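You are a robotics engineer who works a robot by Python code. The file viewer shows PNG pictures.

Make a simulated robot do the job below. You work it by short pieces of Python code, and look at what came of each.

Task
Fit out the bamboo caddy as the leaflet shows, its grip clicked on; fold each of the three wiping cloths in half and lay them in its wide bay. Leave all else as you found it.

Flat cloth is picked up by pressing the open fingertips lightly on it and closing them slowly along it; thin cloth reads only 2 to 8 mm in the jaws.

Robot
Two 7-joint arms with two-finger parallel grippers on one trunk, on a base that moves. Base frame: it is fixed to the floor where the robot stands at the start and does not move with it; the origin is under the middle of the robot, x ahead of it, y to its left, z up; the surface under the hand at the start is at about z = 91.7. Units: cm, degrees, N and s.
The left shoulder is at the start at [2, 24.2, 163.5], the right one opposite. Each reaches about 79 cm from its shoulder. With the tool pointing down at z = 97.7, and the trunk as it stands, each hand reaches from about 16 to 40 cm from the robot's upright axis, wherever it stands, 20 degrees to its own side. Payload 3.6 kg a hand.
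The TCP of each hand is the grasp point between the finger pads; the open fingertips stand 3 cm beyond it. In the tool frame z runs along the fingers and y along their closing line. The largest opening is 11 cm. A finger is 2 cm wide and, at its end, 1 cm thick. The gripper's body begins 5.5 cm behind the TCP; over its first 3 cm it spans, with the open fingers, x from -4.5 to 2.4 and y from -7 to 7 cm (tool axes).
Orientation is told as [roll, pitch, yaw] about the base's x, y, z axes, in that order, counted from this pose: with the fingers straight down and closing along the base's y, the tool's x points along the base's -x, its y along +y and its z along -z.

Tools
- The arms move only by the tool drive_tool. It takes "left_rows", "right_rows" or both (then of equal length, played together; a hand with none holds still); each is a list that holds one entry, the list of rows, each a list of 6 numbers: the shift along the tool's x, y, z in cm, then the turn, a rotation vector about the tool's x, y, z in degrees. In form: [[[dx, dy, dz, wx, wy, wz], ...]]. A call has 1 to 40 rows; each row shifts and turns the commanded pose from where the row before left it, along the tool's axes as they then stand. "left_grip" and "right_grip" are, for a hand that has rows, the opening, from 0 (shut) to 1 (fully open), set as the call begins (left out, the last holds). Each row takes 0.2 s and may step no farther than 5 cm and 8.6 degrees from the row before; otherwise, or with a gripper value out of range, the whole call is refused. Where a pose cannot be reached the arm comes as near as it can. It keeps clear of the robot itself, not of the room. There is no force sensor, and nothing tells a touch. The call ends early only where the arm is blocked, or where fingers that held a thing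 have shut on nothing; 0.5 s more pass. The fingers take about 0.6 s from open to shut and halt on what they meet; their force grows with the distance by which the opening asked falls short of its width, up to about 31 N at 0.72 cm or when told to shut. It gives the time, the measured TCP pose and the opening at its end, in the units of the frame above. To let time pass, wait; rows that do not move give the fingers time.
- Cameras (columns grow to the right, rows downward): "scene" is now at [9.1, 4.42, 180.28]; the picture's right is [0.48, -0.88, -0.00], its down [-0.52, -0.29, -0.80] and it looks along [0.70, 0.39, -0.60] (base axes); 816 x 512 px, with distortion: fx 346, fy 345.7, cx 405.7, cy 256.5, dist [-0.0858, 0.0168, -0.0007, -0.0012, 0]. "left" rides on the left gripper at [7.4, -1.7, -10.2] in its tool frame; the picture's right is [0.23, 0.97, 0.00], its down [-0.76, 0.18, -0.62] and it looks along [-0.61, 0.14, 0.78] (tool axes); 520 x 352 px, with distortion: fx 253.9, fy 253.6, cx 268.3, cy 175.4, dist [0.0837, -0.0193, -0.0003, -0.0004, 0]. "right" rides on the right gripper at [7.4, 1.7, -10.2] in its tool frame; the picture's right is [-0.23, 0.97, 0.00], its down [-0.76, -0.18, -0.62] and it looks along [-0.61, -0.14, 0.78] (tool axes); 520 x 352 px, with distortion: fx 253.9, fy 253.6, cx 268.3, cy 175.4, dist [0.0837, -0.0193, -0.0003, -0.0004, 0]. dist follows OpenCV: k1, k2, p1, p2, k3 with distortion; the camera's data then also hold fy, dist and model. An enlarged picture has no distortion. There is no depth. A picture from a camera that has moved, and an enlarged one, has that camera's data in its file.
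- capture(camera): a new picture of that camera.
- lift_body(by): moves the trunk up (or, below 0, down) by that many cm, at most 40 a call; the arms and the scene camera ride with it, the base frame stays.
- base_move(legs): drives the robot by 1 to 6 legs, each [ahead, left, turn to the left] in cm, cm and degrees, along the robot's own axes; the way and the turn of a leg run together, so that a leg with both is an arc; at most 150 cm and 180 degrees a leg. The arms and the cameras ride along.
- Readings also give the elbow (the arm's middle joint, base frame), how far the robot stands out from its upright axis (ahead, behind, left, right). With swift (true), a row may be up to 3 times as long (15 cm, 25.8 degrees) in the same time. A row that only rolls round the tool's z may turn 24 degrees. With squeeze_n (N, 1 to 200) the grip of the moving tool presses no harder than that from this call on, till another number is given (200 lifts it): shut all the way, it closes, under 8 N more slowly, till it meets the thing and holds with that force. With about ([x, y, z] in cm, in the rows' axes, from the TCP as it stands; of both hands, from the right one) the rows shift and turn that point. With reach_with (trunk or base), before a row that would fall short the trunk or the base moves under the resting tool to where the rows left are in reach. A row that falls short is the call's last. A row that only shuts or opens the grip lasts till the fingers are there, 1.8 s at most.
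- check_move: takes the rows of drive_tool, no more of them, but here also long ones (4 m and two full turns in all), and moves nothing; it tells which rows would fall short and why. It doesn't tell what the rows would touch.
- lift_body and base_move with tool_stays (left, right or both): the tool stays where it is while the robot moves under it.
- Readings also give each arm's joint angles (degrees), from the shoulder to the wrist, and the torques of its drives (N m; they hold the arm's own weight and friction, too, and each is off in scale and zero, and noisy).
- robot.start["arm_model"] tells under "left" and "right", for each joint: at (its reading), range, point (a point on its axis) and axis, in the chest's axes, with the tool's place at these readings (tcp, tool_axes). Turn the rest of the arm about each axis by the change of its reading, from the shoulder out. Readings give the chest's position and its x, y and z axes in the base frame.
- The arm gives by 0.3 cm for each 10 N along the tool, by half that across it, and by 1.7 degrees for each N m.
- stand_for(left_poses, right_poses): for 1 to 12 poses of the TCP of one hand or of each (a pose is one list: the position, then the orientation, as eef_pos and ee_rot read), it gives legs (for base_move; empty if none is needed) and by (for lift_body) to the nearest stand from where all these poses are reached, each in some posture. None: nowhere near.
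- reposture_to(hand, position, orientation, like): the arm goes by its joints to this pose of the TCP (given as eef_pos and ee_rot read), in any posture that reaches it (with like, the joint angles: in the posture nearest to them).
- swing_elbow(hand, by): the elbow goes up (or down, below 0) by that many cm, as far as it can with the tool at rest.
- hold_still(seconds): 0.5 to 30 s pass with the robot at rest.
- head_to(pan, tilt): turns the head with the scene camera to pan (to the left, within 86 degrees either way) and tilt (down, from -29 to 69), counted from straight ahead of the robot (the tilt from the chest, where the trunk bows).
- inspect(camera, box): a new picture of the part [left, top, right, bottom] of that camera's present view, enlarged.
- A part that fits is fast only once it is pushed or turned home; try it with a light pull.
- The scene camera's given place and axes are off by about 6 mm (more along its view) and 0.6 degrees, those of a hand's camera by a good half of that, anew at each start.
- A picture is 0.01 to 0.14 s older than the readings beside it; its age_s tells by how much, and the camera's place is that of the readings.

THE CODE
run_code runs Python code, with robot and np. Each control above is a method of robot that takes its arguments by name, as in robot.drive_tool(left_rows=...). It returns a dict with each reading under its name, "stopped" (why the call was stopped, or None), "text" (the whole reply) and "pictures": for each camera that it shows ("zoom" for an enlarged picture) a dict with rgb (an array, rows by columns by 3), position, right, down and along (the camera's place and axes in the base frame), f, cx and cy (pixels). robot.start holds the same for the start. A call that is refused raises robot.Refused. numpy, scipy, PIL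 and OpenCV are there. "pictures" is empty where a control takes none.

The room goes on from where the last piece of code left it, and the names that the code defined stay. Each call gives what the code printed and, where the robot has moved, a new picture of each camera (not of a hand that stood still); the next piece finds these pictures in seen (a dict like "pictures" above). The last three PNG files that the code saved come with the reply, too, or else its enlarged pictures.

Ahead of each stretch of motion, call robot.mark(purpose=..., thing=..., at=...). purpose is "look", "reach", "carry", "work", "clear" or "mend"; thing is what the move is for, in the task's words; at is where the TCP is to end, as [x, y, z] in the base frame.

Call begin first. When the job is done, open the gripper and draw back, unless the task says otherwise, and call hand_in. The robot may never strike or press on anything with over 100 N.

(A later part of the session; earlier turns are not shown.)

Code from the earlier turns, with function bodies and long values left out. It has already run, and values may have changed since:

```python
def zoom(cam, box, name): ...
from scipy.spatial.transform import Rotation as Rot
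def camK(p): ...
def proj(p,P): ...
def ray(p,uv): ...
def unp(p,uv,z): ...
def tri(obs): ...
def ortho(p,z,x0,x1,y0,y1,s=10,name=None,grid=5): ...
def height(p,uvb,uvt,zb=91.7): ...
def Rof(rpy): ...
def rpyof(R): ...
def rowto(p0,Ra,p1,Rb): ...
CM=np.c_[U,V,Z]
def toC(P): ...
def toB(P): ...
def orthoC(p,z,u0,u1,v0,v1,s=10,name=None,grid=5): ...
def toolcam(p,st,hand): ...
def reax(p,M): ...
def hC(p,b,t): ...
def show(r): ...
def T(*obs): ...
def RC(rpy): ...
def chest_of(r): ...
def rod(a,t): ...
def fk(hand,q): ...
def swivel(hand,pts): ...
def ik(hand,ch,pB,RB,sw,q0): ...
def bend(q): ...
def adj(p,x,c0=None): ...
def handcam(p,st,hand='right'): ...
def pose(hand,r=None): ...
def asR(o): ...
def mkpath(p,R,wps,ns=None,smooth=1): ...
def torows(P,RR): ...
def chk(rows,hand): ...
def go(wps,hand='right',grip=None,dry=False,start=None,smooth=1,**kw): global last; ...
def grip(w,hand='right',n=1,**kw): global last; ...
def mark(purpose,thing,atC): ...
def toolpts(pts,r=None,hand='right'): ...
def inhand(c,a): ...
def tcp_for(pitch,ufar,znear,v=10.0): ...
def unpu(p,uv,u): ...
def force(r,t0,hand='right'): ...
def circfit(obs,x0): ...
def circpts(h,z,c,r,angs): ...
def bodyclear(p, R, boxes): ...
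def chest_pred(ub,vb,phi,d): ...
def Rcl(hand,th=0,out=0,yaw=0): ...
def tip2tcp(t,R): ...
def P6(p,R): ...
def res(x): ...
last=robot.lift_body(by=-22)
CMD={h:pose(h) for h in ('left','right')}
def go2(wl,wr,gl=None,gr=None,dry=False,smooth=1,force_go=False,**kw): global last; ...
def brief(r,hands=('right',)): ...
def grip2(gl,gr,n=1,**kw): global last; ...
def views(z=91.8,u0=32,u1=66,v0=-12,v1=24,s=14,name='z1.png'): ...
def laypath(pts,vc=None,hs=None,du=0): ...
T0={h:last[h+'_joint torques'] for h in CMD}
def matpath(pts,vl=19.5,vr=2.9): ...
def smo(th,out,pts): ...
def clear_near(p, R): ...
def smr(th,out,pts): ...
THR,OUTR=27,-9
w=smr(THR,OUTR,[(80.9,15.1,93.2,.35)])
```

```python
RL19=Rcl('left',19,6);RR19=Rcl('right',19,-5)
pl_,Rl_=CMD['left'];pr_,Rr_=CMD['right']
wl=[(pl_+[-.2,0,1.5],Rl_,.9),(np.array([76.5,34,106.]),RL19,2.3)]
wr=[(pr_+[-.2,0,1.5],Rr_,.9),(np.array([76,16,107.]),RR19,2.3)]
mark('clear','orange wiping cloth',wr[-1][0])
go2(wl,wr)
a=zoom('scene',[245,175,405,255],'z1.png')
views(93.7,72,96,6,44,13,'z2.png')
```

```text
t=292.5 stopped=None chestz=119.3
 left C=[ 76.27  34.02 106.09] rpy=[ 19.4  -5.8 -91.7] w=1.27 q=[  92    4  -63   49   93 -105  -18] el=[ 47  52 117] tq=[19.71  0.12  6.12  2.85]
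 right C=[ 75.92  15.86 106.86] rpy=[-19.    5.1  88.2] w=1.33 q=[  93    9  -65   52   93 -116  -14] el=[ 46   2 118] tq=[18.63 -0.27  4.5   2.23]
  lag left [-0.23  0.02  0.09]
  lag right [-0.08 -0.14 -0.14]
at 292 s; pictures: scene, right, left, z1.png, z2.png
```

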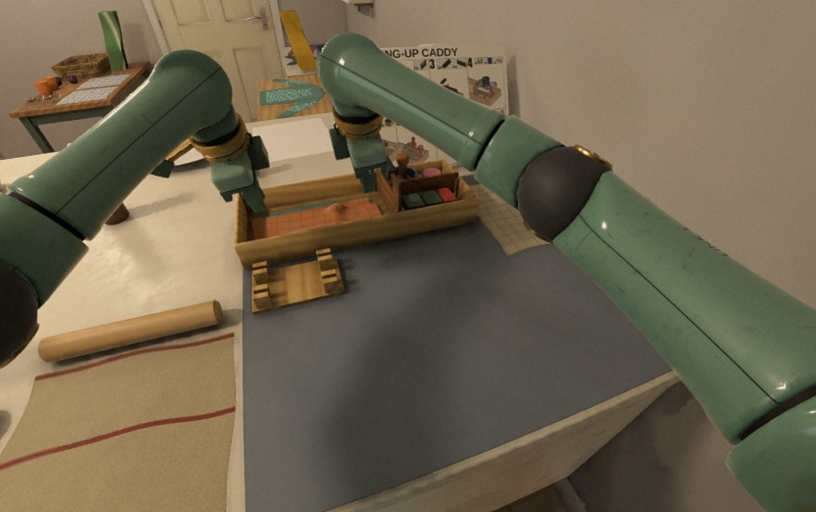

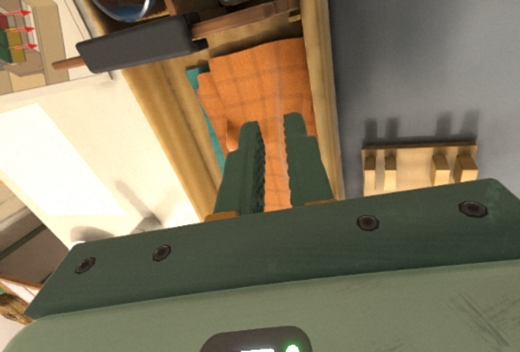

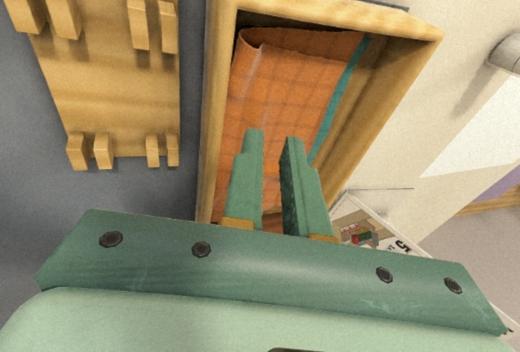

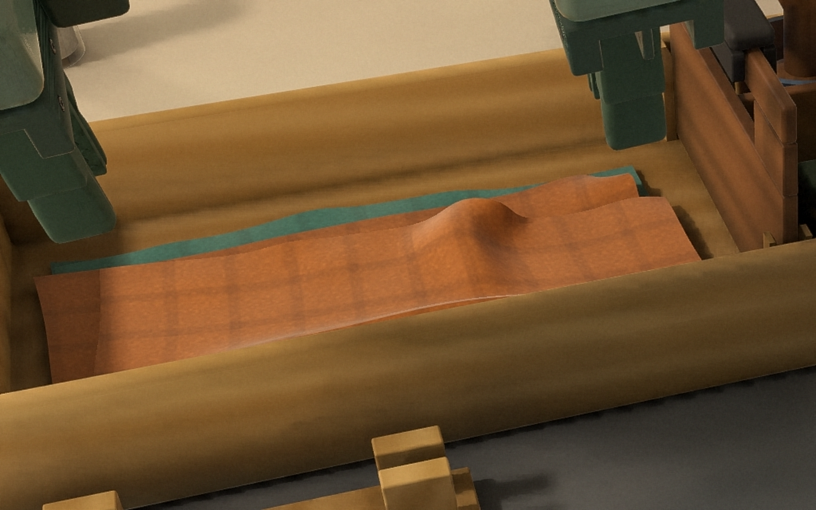

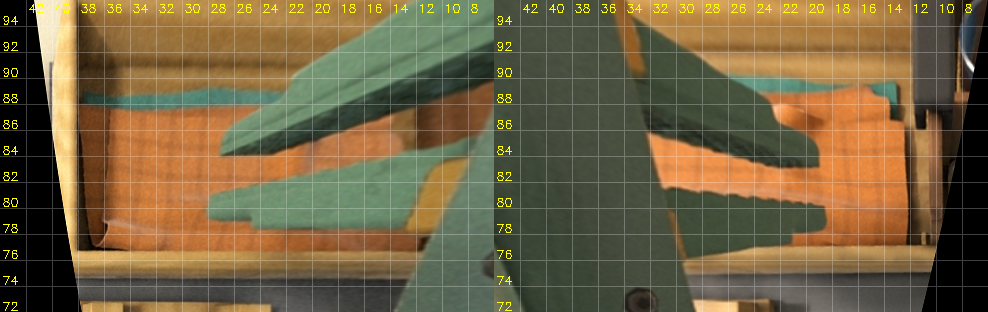

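```python
def Rdr(delta,th): return Rot.from_euler('z',delta,degrees=True).as_matrix()@Rot.from_euler('y',-th,degrees=True).as_matrix()@Rof([0,0,180])
def drp(u,v,z,delta,th,sp):
    R=Rdr(delta,th);tip=np.array([u,v,z])+R[:,0]*(1.0*min(1,th/3))
    return (tip2tcp(tip,R),R,sp)
print(Rdr(0,18),Rdr(-90,0),Rcl('right'))
for th in (12,16,20):
    wr=[(np.array([68,6,107.]),Rdr(-65,16),3.5),(np.array([66,-11,104.]),Rdr(-22,th),3.5),drp(70.3,-20,95.5,0,th,3),drp(70.3,-20,91.7,0,th,1)]
    print(th);go2(None,wr,dry=True)
for j in robot.start['arm_model']['right'] if isinstance(robot.start['arm_model']['right'],list) else robot.start['arm_model']['right'].items(): print(j)
```

```text
[[ 0.95 -0.    0.31]
 [-0.   -1.    0.  ]
 [ 0.31 -0.   -0.95]] [[ 0. -1.  0.]
 [-1. -0.  0.]
 [ 0.  0. -1.]] [[-0. -1.  0.]
 [-1.  0.  0.]
 [ 0.  0. -1.]]
12
CHECK 19 every row is in reach
16
CHECK 19 every row is in reach
20
CHECK 19 every row is in reach
('at', [14.57, -6.0, -5.7, 85.56, 39.7, -124.84, 49.89])
('range', [[-66.0, 170.0], [-23.0, 147.0], [-147.0, 147.0], [2.0, 144.0], [-164.0, 164.0], [-164.0, 164.0], [-172.0, 172.0]])
('point', [[1.95, -17.37, 0.03], [1.95, -24.17, 0.03], [4.29, -23.19, -8.98], [12.56, -20.62, -29.24], [22.08, -19.36, -30.39], [41.21, -17.27, -26.76], [41.24, -17.23, -32.26]])
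('axis', [[0.0, -1.0, 0.0], [-0.9678, 0.0, -0.2518], [0.2504, 0.1045, -0.9625], [0.1223, -0.9896, -0.0756], [0.9769, 0.1066, 0.1853], [0.6671, -0.5526, -0.4996], [0.0065, 0.0069, -1.0]])
('slides', [False, False, False, False, False, False, False])
('tcp', [41.33, -17.14, -45.76])
('tool_axes', [[-1.0, -0.0027, -0.0065], [-0.0028, 1.0, 0.0069], [0.0065, 0.0069, -1.0]])
at 292 s; pictures: scene
```

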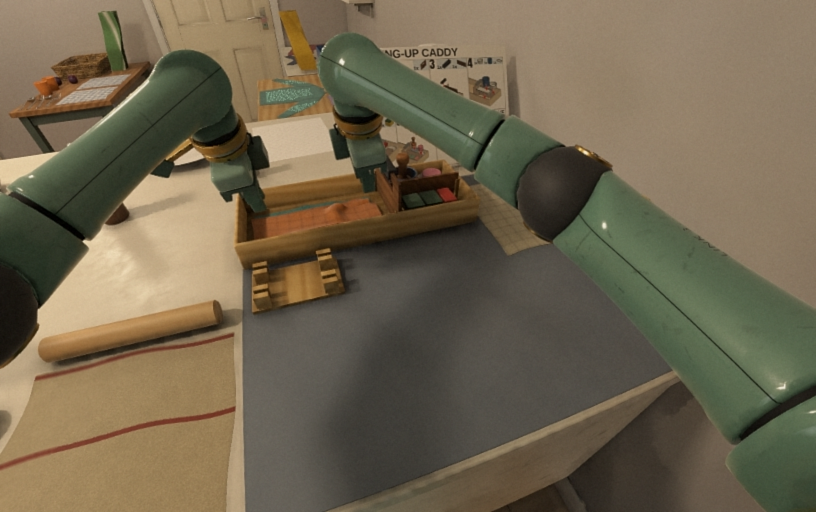

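```python
ch=chest_of(last);q=np.array(last['right_joint angles']);sw=swivel('right',fk('right',q)[2]);print('sw',sw)
# path of the cloth centre: straight 8, arc r=20, straight 7; fingers lead it by LEAD
def dragpath(c0,c1,lead=6.0,rad=19.0,n=7):
    s1=(c0[0]-c1[0])-rad;s2=(c1[1]-c0[1])-rad;out=[]
    out.append((c0[0]-lead,c0[1],0));out.append((c0[0]-s1-lead,c0[1],0))
    for a_ in np.linspace(0,90,n)[1:]:
        t=np.radians(a_);c=np.array([c0[0]-s1-rad*np.sin(t),c0[1]+rad*(1-np.cos(t))]);h=np.array([-np.cos(t),np.sin(t)])
        out.append((*(c+lead*h),-a_))
    out.append((c1[0],c1[1]+lead,-90));return out
DP=dragpath((76.3,-20),(48.6,7))
ths=[14,6]+[0]*7
for (u,v,d),th in zip(DP,ths):
    p,R,_=drp(u,v,91.8,d,th,1)
    q,e,el=ik('right',ch,toB(p),CM@R,sw,q);print(np.round([u,v,d],1),np.round(q),round(e,2),np.round(el))
```

```text
sw 67.57711231353763
[ 70.3 -20.    0. ] [  79.   47.  -61.   51.   99.  -95. -153.] 0.0 [ 37. -17. 113.]
[ 61.6 -20.    0. ] [  68.   59.  -51.   73.  107. -110. -137.] 0.0 [ 31. -21. 111.]
[ 56.9 -17.8 -15. ] [  58.   63.  -43.   87.  114. -122. -108.] 0.0 [ 28. -22. 110.]
[ 52.9 -14.5 -30. ] [  47.   66.  -34.  101.  117. -125.  -83.] 0.0 [ 26. -23. 109.]
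[ 49.9 -10.2 -45. ] [  41.   66.  -30.  113.  119. -128.  -56.] 0.0 [ 25. -23. 109.]
[ 48.1  -5.3 -60. ] [  43.   63.  -35.  121.  120. -131.  -29.] 0.0 [ 26. -23. 108.]
[ 47.7  -0.1 -75. ] [  51.   58.  -44.  124.  121. -133.   -3.] 0.0 [ 29. -21. 107.]
[ 48.6   5.  -90. ] [  59.   50.  -53.  123.  122. -135.   21.] 0.0 [ 33. -18. 107.]
[ 48.6  13.  -90. ] [  66.   38.  -62.  121.  122. -137.   35.] 0.0 [ 38. -13. 106.]
at 292 s; pictures: none, as the robot has not moved
```

```python
THD=14
wr=[(np.array([69.5,11,108.]),Rdr(-75,10)@np.eye(3),3.2),(np.array([66,-8,104.5]),Rdr(-28,THD),3.6),drp(69.6,-19,96.5,-3,THD,3),drp(70.3,-20,93.0,0,THD,1.4)]
wl=[(np.array([70,34.5,106.5]),Rcl('left',14,4),3.2),(np.array([57,35,104.5]),Rcl('left',5,1),3.6),(np.array([51,35,102.5]),Rcl('left'),3),(np.array([50,35,102.]),Rcl('left'),1.4)]
mark('reach','beige wiping cloth',wr[-1][0])
go2(wl,wr,gl=6.5,gr=11)
T0['right']=last['right_joint torques']
pr=handcam(robot.capture(camera='right')['pictures']['right'],last,'right')
orthoC(pr,91.8,55,95,-38,0,14,'z2.png',2)
a=zoom('scene',[440,130,680,280],'z1.png')
```

```text
t=296.7 stopped=None chestz=119.4
 left C=[ 49.81  34.93 101.92] rpy=[  0.2  -0.2 -90. ] w=6.48 q=[  93   25  -81  112  130 -122   38] el=[ 45  63 117] tq=[13.65  0.78  8.21  0.94]
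 right C=[ 70.36 -20.26  96.1 ] rpy=[   0.1   13.7 -179.9] w=11.00 q=[  70   41  -32   51   85 -109 -151] el=[ 38 -15 110] tq=[15.18  4.99  3.89  4.35]
  lag left [-0.19 -0.07 -0.08]
  lag right [-0.18 -0.26 -0.05]
at 297 s; pictures: scene, right, left, z2.png, z1.png
```

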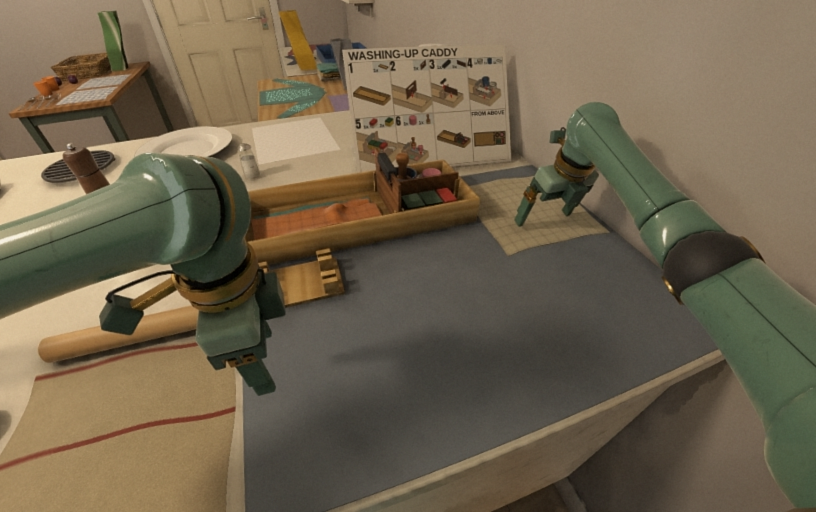

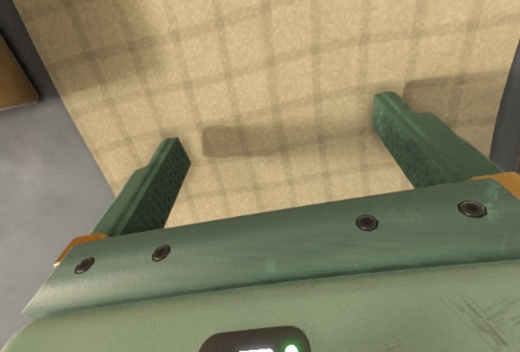

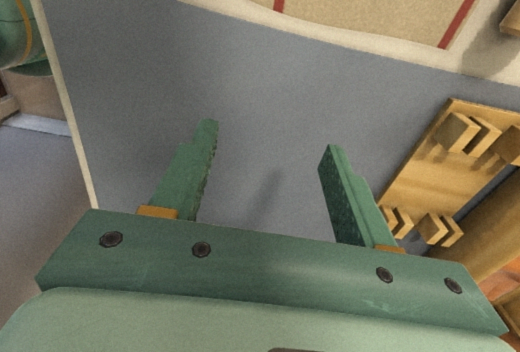

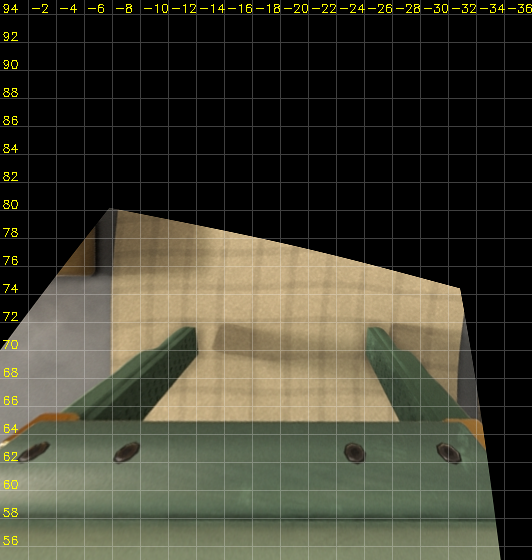

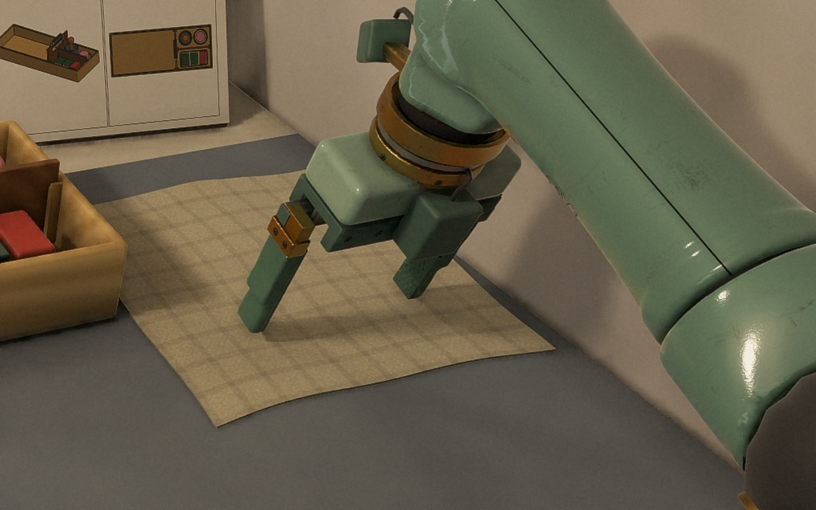

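```python
w=[drp(70.3,-20,91.95,0,THD,.5)]
mark('work','beige wiping cloth',w[-1][0])
for z in (91.95,91.7,91.5,91.3):
    go2(None,[drp(70.3,-20,z,0,THD,.5)])
    F=force(last,T0['right'],'right');print(z,F);ZD=z
    if abs(F[1])>5.0: break
a=zoom('scene',[440,130,680,280],'z1.png')
```

```text
t=297.7 stopped=None chestz=119.4
 right C=[ 70.43 -20.17  95.19] rpy=[  0.   13.8 180. ] w=11.00 q=[  70   40  -32   50   84 -107 -152] el=[ 38 -15 110] tq=[14.54  4.69  3.34  3.8 ]
  lag right [-0.11 -0.17  0.09]
91.95 (array([ 0.09,  0.05, -1.55]), -1.5206381636912494)
t=298.0 stopped=None chestz=119.5
 right C=[ 70.41 -20.18  95.17] rpy=[ -0.1  14.  179.9] w=10.97 q=[  69   41  -32   50   84 -107 -152] el=[ 38 -15 109] tq=[11.03  3.34  2.35  2.49]
  lag right [-0.13 -0.18  0.32]
91.7 (array([ 1.09,  0.45, -8.2 ]), -7.824889623506258)
at 298 s; pictures: scene, right, z1.png
```

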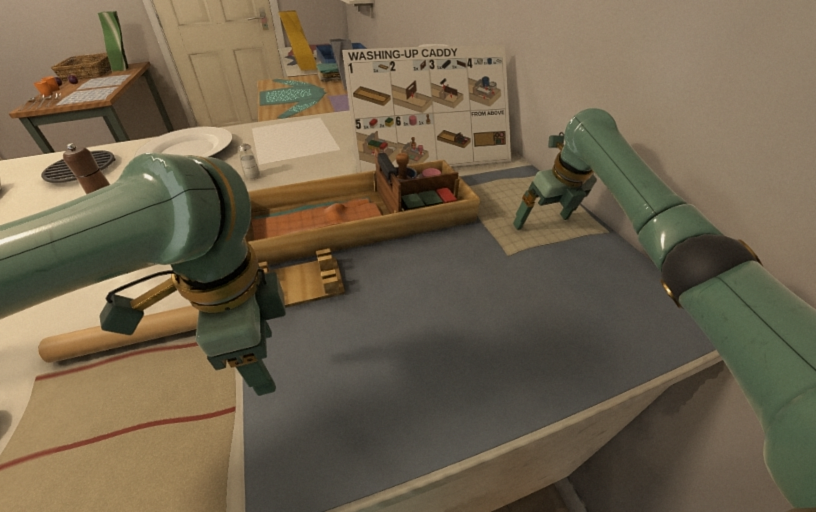

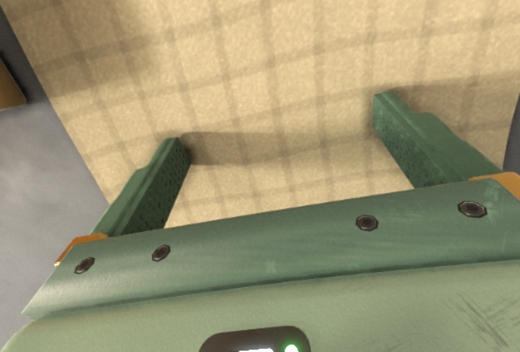

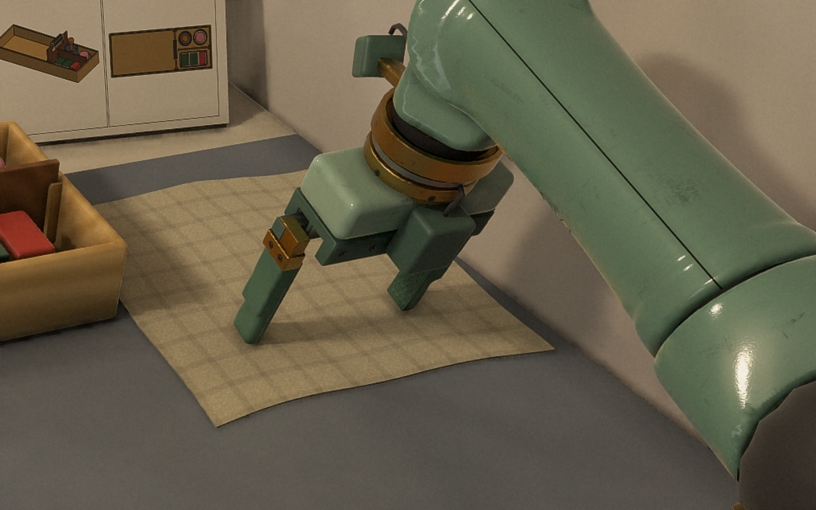

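```python
w=[drp(DP[1][0],DP[1][1],91.7,0,8,1.1)]
mark('work','beige wiping cloth',w[-1][0])
go2(None,w)
a=zoom('scene',[440,150,720,325],'z1.png')
pr=handcam(robot.capture(camera='right')['pictures']['right'],last,'right')
orthoC(pr,91.8,45,85,-38,0,14,'z2.png',2)
```

```text
t=300.1 stopped=None chestz=119.4
 right C=[ 62.1  -20.14  95.04] rpy=[ -0.2   8.3 179.9] w=11.00 q=[  56   54  -31   76  101 -119 -135] el=[ 31 -20 108] tq=[9.96 7.1  3.48 1.73]
  lag right [-0.07 -0.14  0.23]
at 300 s; pictures: scene, right, z1.png, z2.png
```

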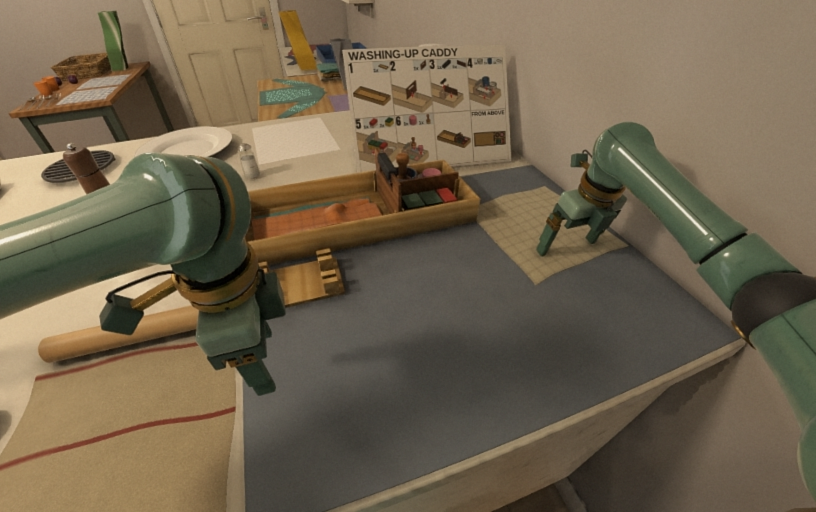

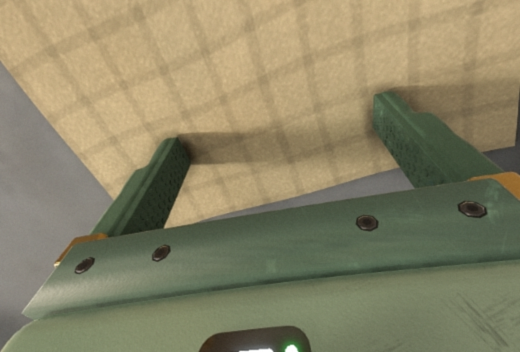

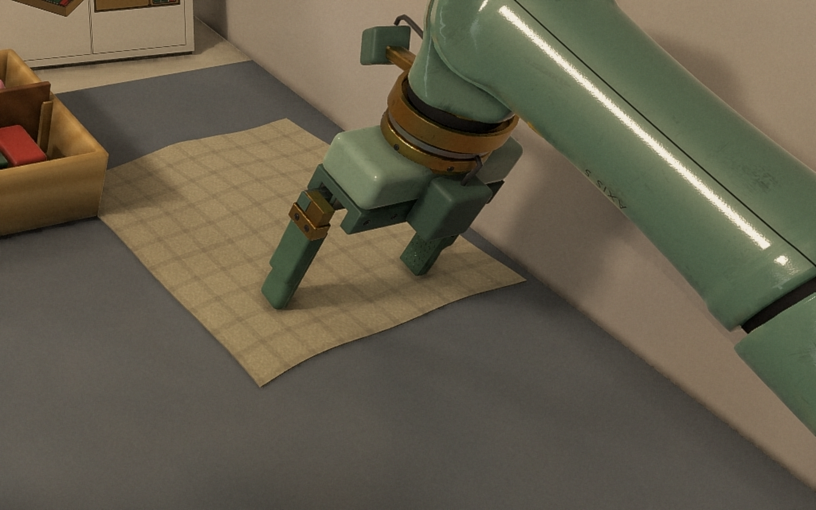

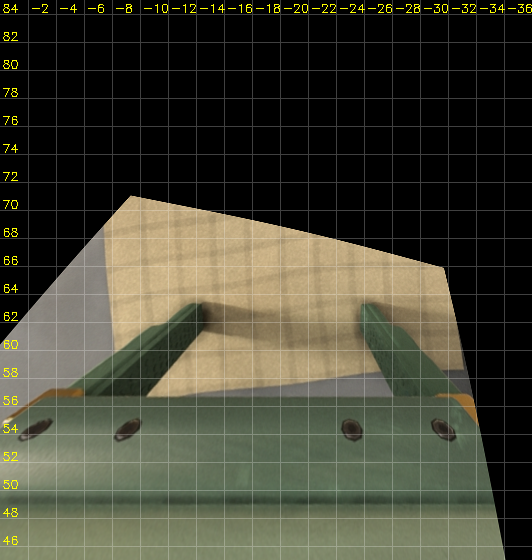

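```python
cs=[toC(np.ravel(unp(a,uv,91.8))) for uv in ((261,386),(526,281),(287,119))]
print(cs,(cs[0]+cs[2])/2)
print(np.degrees(np.arctan2(*(cs[0]-cs[1])[[0,1]])),np.degrees(np.arctan2(*(cs[2]-cs[1])[[1,0]])))
def drp2(u,v,z,delta,th,roll,sp):
    R=Rdr(delta,th)@Rot.from_euler('x',roll,degrees=True).as_matrix();tip=np.array([u,v,z])+R[:,0]*(1.0*min(1,th/3))
    return (tip2tcp(tip,R),R,sp)
p,R,_=drp2(60,-20,91.7,0,8,.6,1);print(p+R@[0,6,3],p+R@[0,-6,3])
```

```text
[array([55.55, -8.47, 91.8 ]), array([ 58.31, -32.81,  91.8 ]), array([ 83.17, -30.22,  91.8 ])] [ 69.36 -19.35  91.8 ]
-6.486904408586579 5.935183738700313
[ 61.   -26.    91.78] [ 60.98 -14.    91.9 ]
at 300 s; pictures: none, as the robot has not moved
```

```python
def arcpt(a_,c0=(67.6,-19.35),rad=19.,lead=7.8):
    t=np.radians(a_);c=np.array([c0[0]-rad*np.sin(t),c0[1]+rad*(1-np.cos(t))])
    phi=6.2-(96.2)*a_/90;f=np.radians(phi);h=np.array([-np.cos(f),-np.sin(f)])
    return (*(c+lead*h),phi-6.2)
w=[]
for a_,th,ro in ((0,6.5,.7),(11,3,.7),(22,0,.65),(33,0,.6),(44,0,.55)):
    u,v,d=arcpt(a_);w.append(drp2(u,v,91.62,d,th,ro,1.3));print(np.round([u,v,d],1))
mark('work','beige wiping cloth',w[-1][0])
go2(None,w)
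a=zoom('scene',[400,180,720,380],'z1.png')
pr=handcam(robot.capture(camera='right')['pictures']['right'],last,'right')
orthoC(pr,91.8,32,76,-36,8,12,'z2.png',2)
```

```text
[ 59.8 -20.2   0. ]
[ 56.2 -18.2 -11.8]
[ 53.  -15.6 -23.5]
[ 50.4 -12.5 -35.3]
[ 48.5  -8.9 -47. ]
t=304.3 stopped=None chestz=119.4
 right C=[48.39 -9.32 94.93] rpy=[ -0.3   0.5 133.2] w=11.00 q=[  49   72  -43  117  116 -116  -56] el=[ 24 -25 112] tq=[5.79 6.21 4.22 1.93]
  lag right [-0.09 -0.38  0.31]
at 304 s; pictures: scene, right, z1.png, z2.png
```

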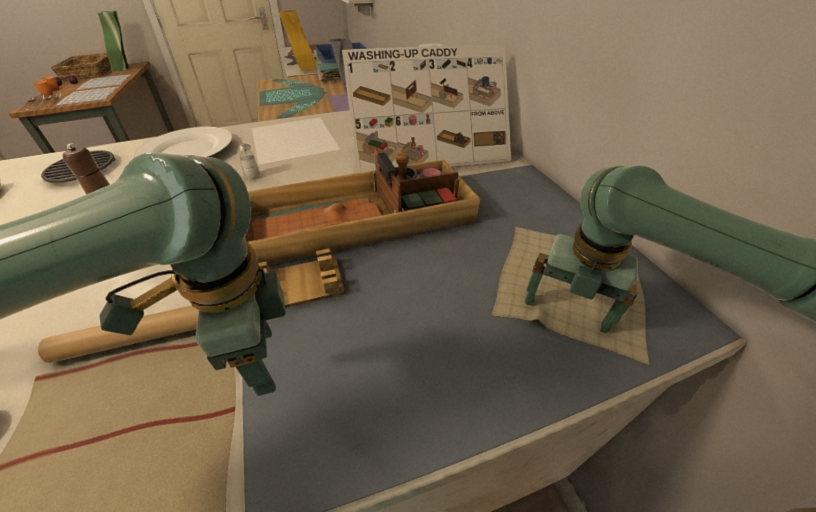

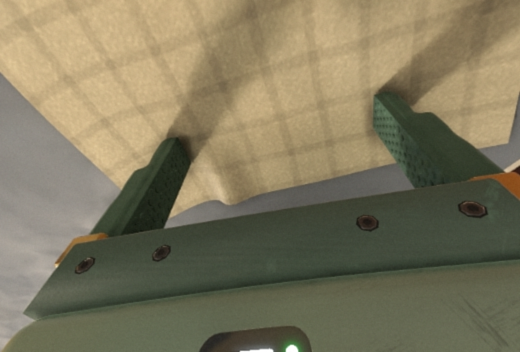

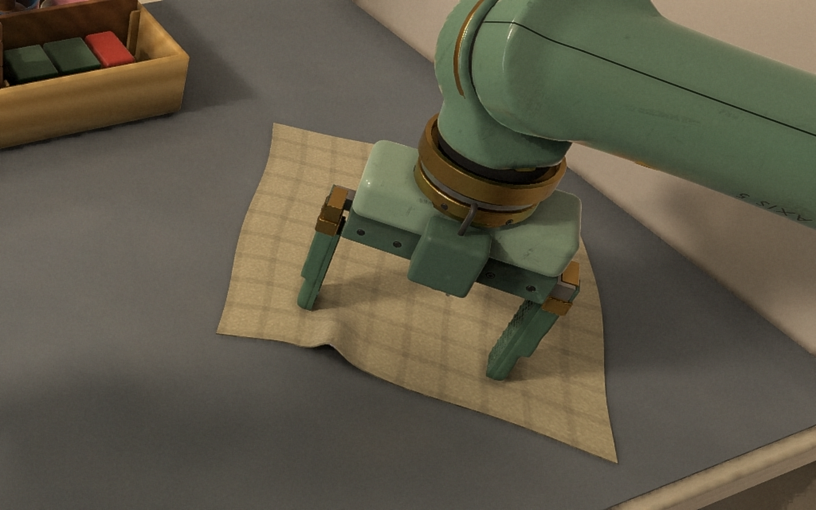

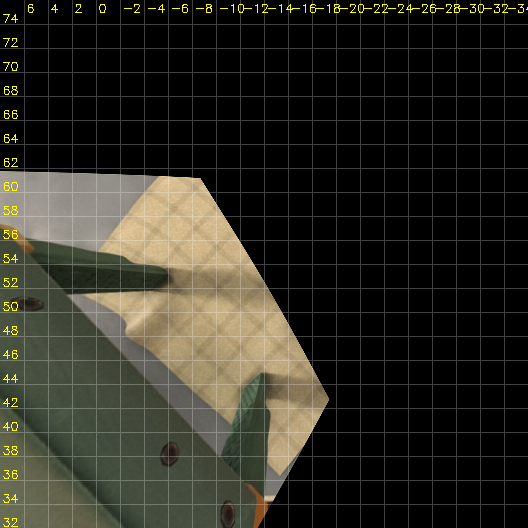

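```python
cs=[toC(np.ravel(unp(a,uv,91.8))) for uv in ((218,332),(618,462),(274,124))]
c=(cs[1]+cs[2])/2;print(cs,c)
e1=cs[0]-cs[1];e2=cs[2]-cs[0]
phi0=(np.degrees(np.arctan2(e1[1],e1[0]))-90+np.degrees(np.arctan2(e2[1],e2[0])))/2
print(np.degrees(np.arctan2(e1[1],e1[0]))-90,np.degrees(np.arctan2(e2[1],e2[0])),phi0,np.linalg.norm(e1),np.linalg.norm(e2))
hp=np.array([48.45,-9.1])
def rz(d): d=np.radians(d);return np.array([[np.cos(d),-np.sin(d)],[np.sin(d),np.cos(d)]])
rel=rz(-phi0)@(hp-c[:2]);print('rel',rel,'dphi',-47-phi0)
```

```text
[array([52.25,  2.03, 91.8 ]), array([ 36.36, -15.29,  91.8 ]), array([ 71.03, -14.03,  91.8 ])] [ 53.7  -14.66  91.8 ]
-42.52656503662525 -40.53649418789332 -41.531529612259284 23.50392697910784 24.71718837014134
rel [-7.61  0.68] dphi -5.468470387740716
at 304 s; pictures: none, as the robot has not moved
```

```python
w=[]
for (cu,cv,phi,ro) in ((51.8,-11.2,-55,.45),(50.6,-7,-69,.35),(50.1,-2.5,-81,.25),(50,2,-90,.2),(50,7,-90,.2)):
    hp=np.array([cu,cv])+rz(phi)@rel;w.append(drp2(hp[0],hp[1],91.62,phi-5.5,0,ro,1.4));print(np.round(hp,1))
mark('work','beige wiping cloth',w[-1][0])
go2(None,w)
a=zoom('scene',[280,230,640,455],'z1.png')
pr=handcam(robot.capture(camera='right')['pictures']['right'],last,'right')
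orthoC(pr,91.8,32,70,-12,28,12,'z2.png',2)
```

```text
[48.  -4.6]
[48.5  0.4]
[49.6  5.1]
[50.7  9.6]
[50.7 14.6]
t=308.7 stopped=None chestz=119.4
 right C=[50.58 14.23 94.99] rpy=[-0.1  0.4 84.5] w=11.00 q=[  74   36  -71  115  119 -128   34] el=[ 40 -12 109] tq=[ 8.99 -1.47  3.66  1.98]
  lag right [-0.09 -0.39  0.37]
at 309 s; pictures: scene, right, z1.png, z2.png
```

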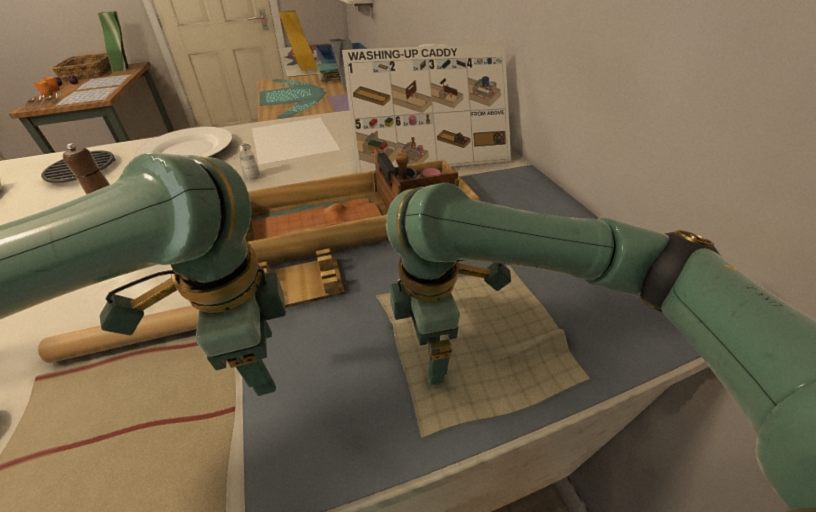

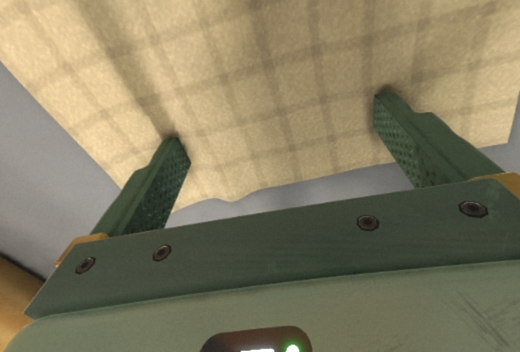

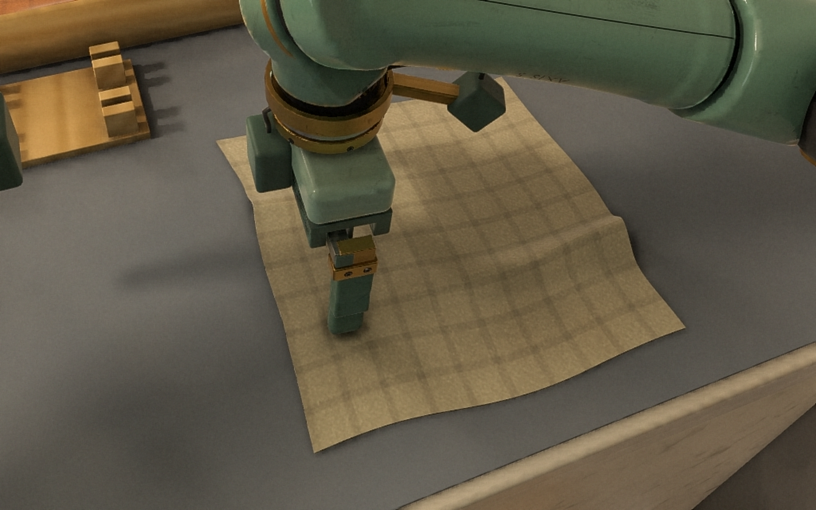

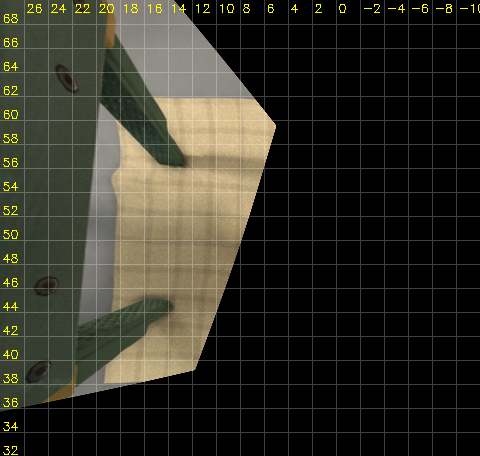

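```python
cs=[toC(np.ravel(unp(a,uv,91.8))) for uv in ((314,451),(685,326),(217,141),(502,76))]
for x in cs: print(x)
print('centre',np.mean(cs,0))
orthoC(a,91.8,32,68,-10,26,20,'z2.png',2)
print(T((a,(314,451)),(pr,(507,144))))
```

```text
[38.36 19.15 91.8 ]
[37.78 -5.49 91.8 ]
[62.09 18.31 91.8 ]
[61.42 -6.78 91.8 ]
centre [49.91  6.3  91.8 ]
(array([38.28, 19.2 , 92.08]), [0.02, 0.02])
at 309 s; pictures: z2.png
```

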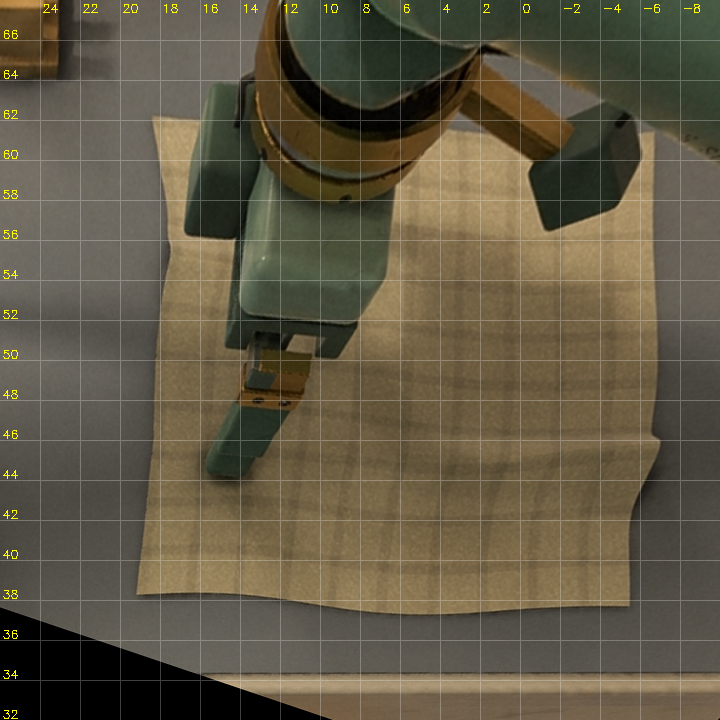

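```python
PL=np.array([50.35,14.55]);PR=np.array([49.35,-2.05])
RLb=Rcl('left',-0.45,0,-2.5);RRb=Rcl('right',0.1,0,-2.5)
pr_,Rr_=CMD['right']
mark('reach','beige wiping cloth',[*PR,95.8])
go2([(np.array([50,33.5,101.6]),RLb,1.5),(np.array([50.2,26,100]),RLb,2.6)],[(pr_+[0,-.2,1.6],Rr_,1.0),(np.array([50.1,8,98.2]),RRb,2.6)])
go2([(np.array([*(PL+[0,1.2]),97.4]),RLb,2.8),(np.array([*PL,95.7]),RLb,1.0)],[(np.array([*(PR+[0,1.0]),97.4]),RRb,2.8),(np.array([*PR,95.9]),RRb,1.0)],gl=6.5,gr=6.5)
for h in ('left','right'): T0[h]=last[h+'_joint torques']
views(91.8,32,68,-12,26,13,'z2.png')
a=zoom('scene',[280,230,640,455],'z1.png')
```

```text
t=310.2 stopped=None chestz=119.5
 left C=[50.05 25.92 99.99] rpy=[ -0.1   0.  -92.4] w=6.48 q=[  90    9  -82   98  125 -121   38] el=[ 47  54 116] tq=[14.3   0.22  8.49  1.6 ]
 right C=[49.94  7.84 98.22] rpy=[-0.3  0.  87.3] w=11.00 q=[  75   48  -67  120  126 -128   26] el=[ 36 -17 111] tq=[12.18  1.53  5.91  0.93]
  lag left [-0.15 -0.08 -0.01]
  lag right [-0.16 -0.16  0.02]
t=312.6 stopped=None chestz=119.4
 left C=[50.24 14.4  95.69] rpy=[ -0.2   0.  -92.4] w=6.48 q=[  85  -13  -83   72  114 -118   31] el=[ 45  43 113] tq=[14.32 -1.28  7.52  2.1 ]
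 right C=[49.2  -2.19 95.93] rpy=[-0.2  0.  87.3] w=6.54 q=[  63   64  -56  120  120 -122    5] el=[ 29 -22 111] tq=[9.28 4.24 5.83 1.31]
  lag left [-0.11 -0.15 -0.01]
  lag right [-0.15 -0.14  0.03]
at 313 s; pictures: scene, right, left, z2.png, z1.png
```

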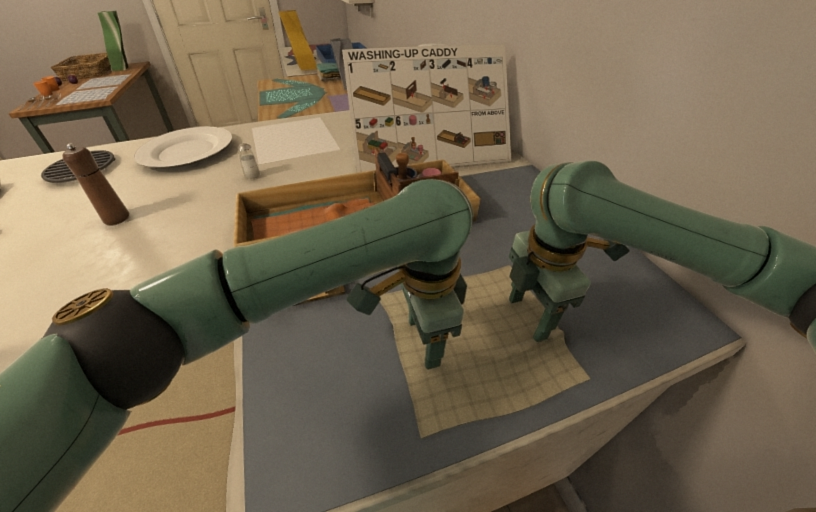

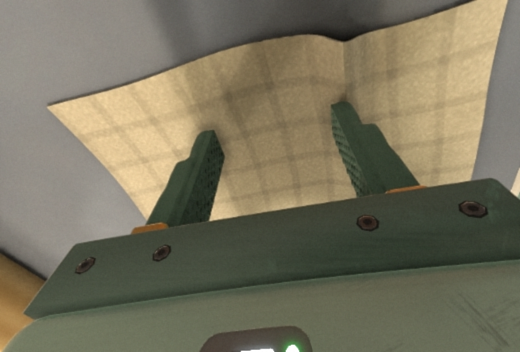

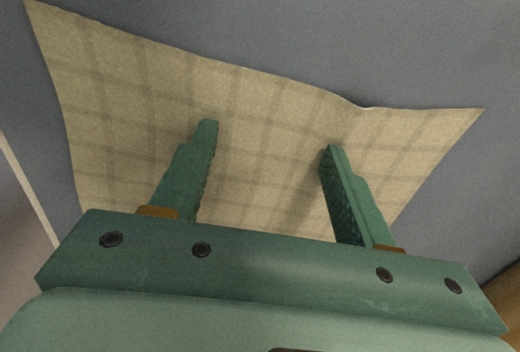

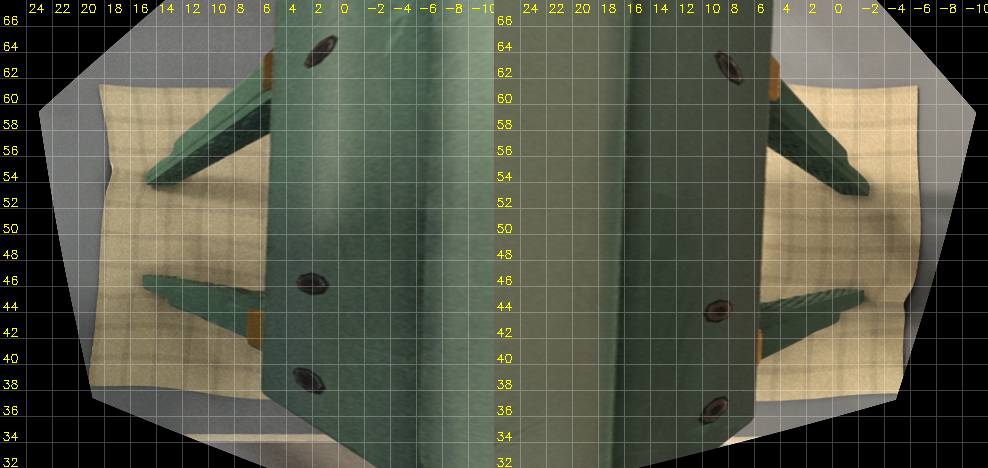

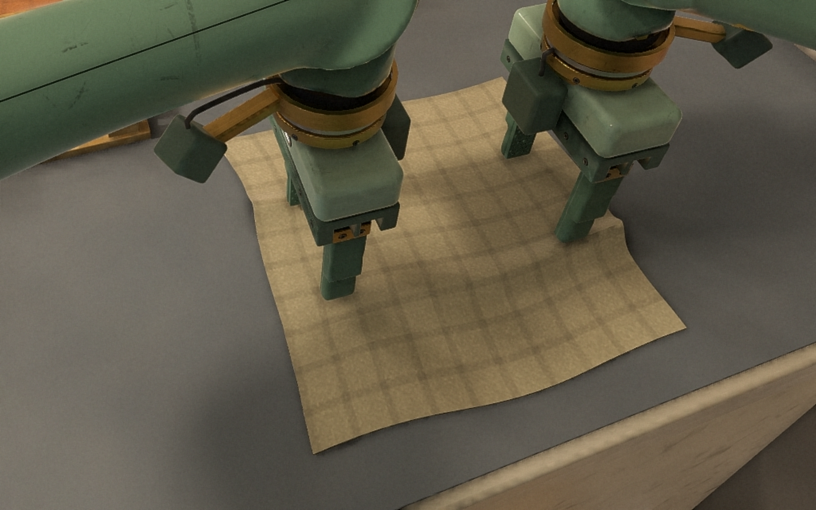

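```python
PL=PL+[-.15,0];PR=PR+[-.15,0]
zl,zr=94.55,94.68
mark('work','beige wiping cloth',[*PR,zr])
go2([(np.array([*PL,zl]),RLb,.45)],[(np.array([*PR,zr]),RRb,.45)])
for h in ('left','right'): print(h,force(last,T0[h],h))
b=zoom('left',[130,70,420,230],'z2.png');c_=zoom('right',[130,60,420,220],'z3.png')
```

```text
t=313.5 stopped=None chestz=119.4
 left C=[50.07 14.43 94.71] rpy=[ -0.2   0.  -92.4] w=6.45 q=[  84  -13  -83   72  113 -117   31] el=[ 44  43 112] tq=[12.02 -2.    6.44  2.04]
 right C=[49.06 -2.17 94.95] rpy=[-0.3  0.  87.2] w=6.54 q=[  61   64  -56  120  117 -120    4] el=[ 28 -22 111] tq=[7.93 3.94 4.07 1.1 ]
  lag left [-0.13 -0.12  0.16]
  lag right [-0.14 -0.12  0.27]
left (array([-1.18, -1.79, -5.33]), -4.811497339394159)
right (array([-0.84,  0.4 , -4.33]), -4.860482844342577)
at 314 s; pictures: scene, right, left, z2.png, z3.png
```

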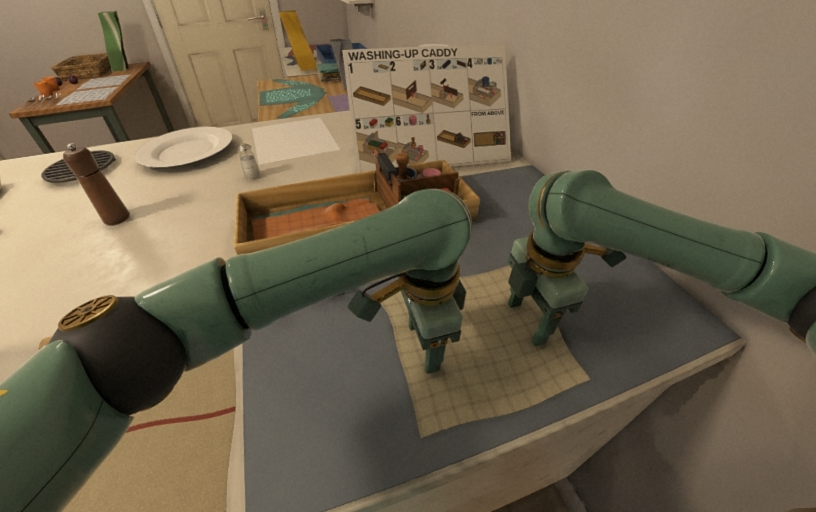

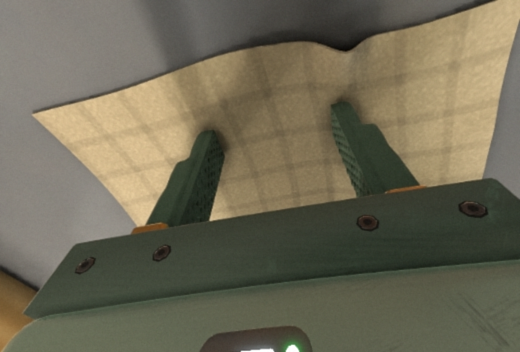

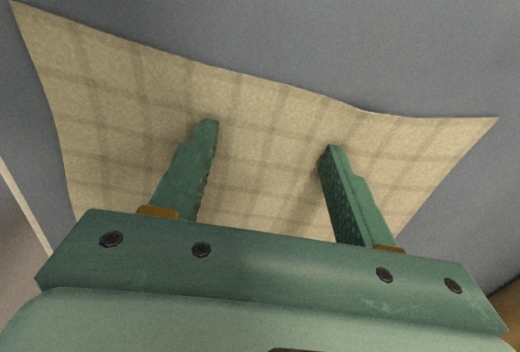

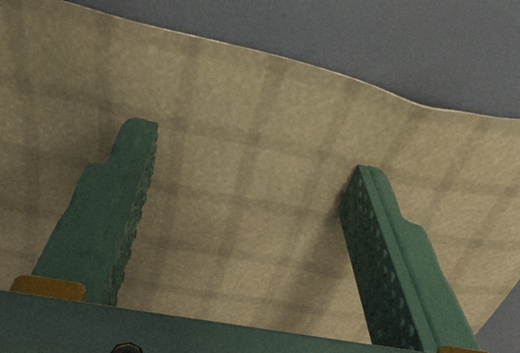

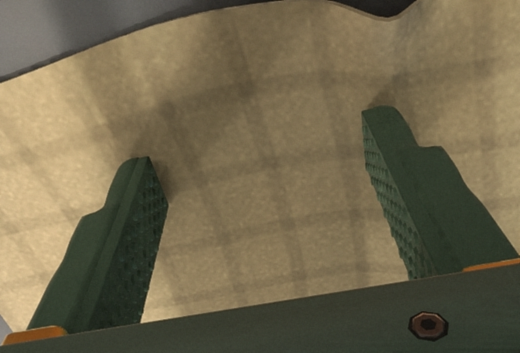

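```python
def corners_now():
    pl=handcam(robot.capture(camera='left')['pictures']['left'],last,'left')
    pr=handcam(robot.capture(camera='right')['pictures']['right'],last,'right')
    return pl,pr
pl,pr=corners_now()
print([toC(np.ravel(unp(pl,uv,91.9))) for uv in ((11,1),(498,118))],[toC(np.ravel(unp(pr,uv,91.9))) for uv in ((33,112),)])
zl,zr=94.46,94.58
go2([(np.array([*PL,zl]),RLb,.45)],[(np.array([*PR,zr]),RRb,.45)])
for h in ('left','right'): print(h,force(last,T0[h],h))
grip2(4.0,4.0,squeeze_n=7.5)
for h in ('left','right'): print(h,force(last,T0[h],h))
views(91.9,32,68,-12,26,13,'z2.png')
a=zoom('scene',[280,230,640,455],'z1.png')
```

```text
[array([38.55, 19.27, 91.9 ]), array([61.4 , 18.44, 91.9 ])] [array([61.14, -6.63, 91.9 ])]
t=313.9 stopped=None chestz=119.4
 left C=[50.07 14.43 94.71] rpy=[ -0.3  -0.1 -92.4] w=6.45 q=[  84  -13  -83   72  113 -116   31] el=[ 44  43 112] tq=[10.69 -1.32  4.87  2.62]
 right C=[49.07 -2.18 94.94] rpy=[-0.2  0.  87.3] w=6.54 q=[  61   64  -56  120  118 -120    4] el=[ 29 -22 111] tq=[6.97 3.83 3.31 0.82]
  lag left [-0.13 -0.12  0.25]
  lag right [-0.13 -0.13  0.36]
left (array([-4.15,  1.89, -7.56]), -9.059033121647085)
right (array([-0.5 ,  0.38, -7.34]), -7.653720173097721)
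t=316.7 stopped=None chestz=119.4
 left C=[49.96 14.41 94.71] rpy=[ -0.4   0.1 -92.4] w=4.06 q=[  84  -13  -83   72  113 -117   31] el=[ 44  43 112] tq=[12.7  -1.49  6.01  1.68]
 right C=[48.98 -2.11 94.95] rpy=[-0.1 -0.1 87.3] w=4.09 q=[  61   64  -56  120  118 -120    4] el=[ 29 -22 111] tq=[7.08 4.47 4.03 0.77]
left (array([ 0.63, -2.11, -5.62]), -4.648075651744396)
right (array([-0.54, -0.83, -6.04]), -6.36599542311216)
at 317 s; pictures: scene, right, left, z2.png, z1.png
```

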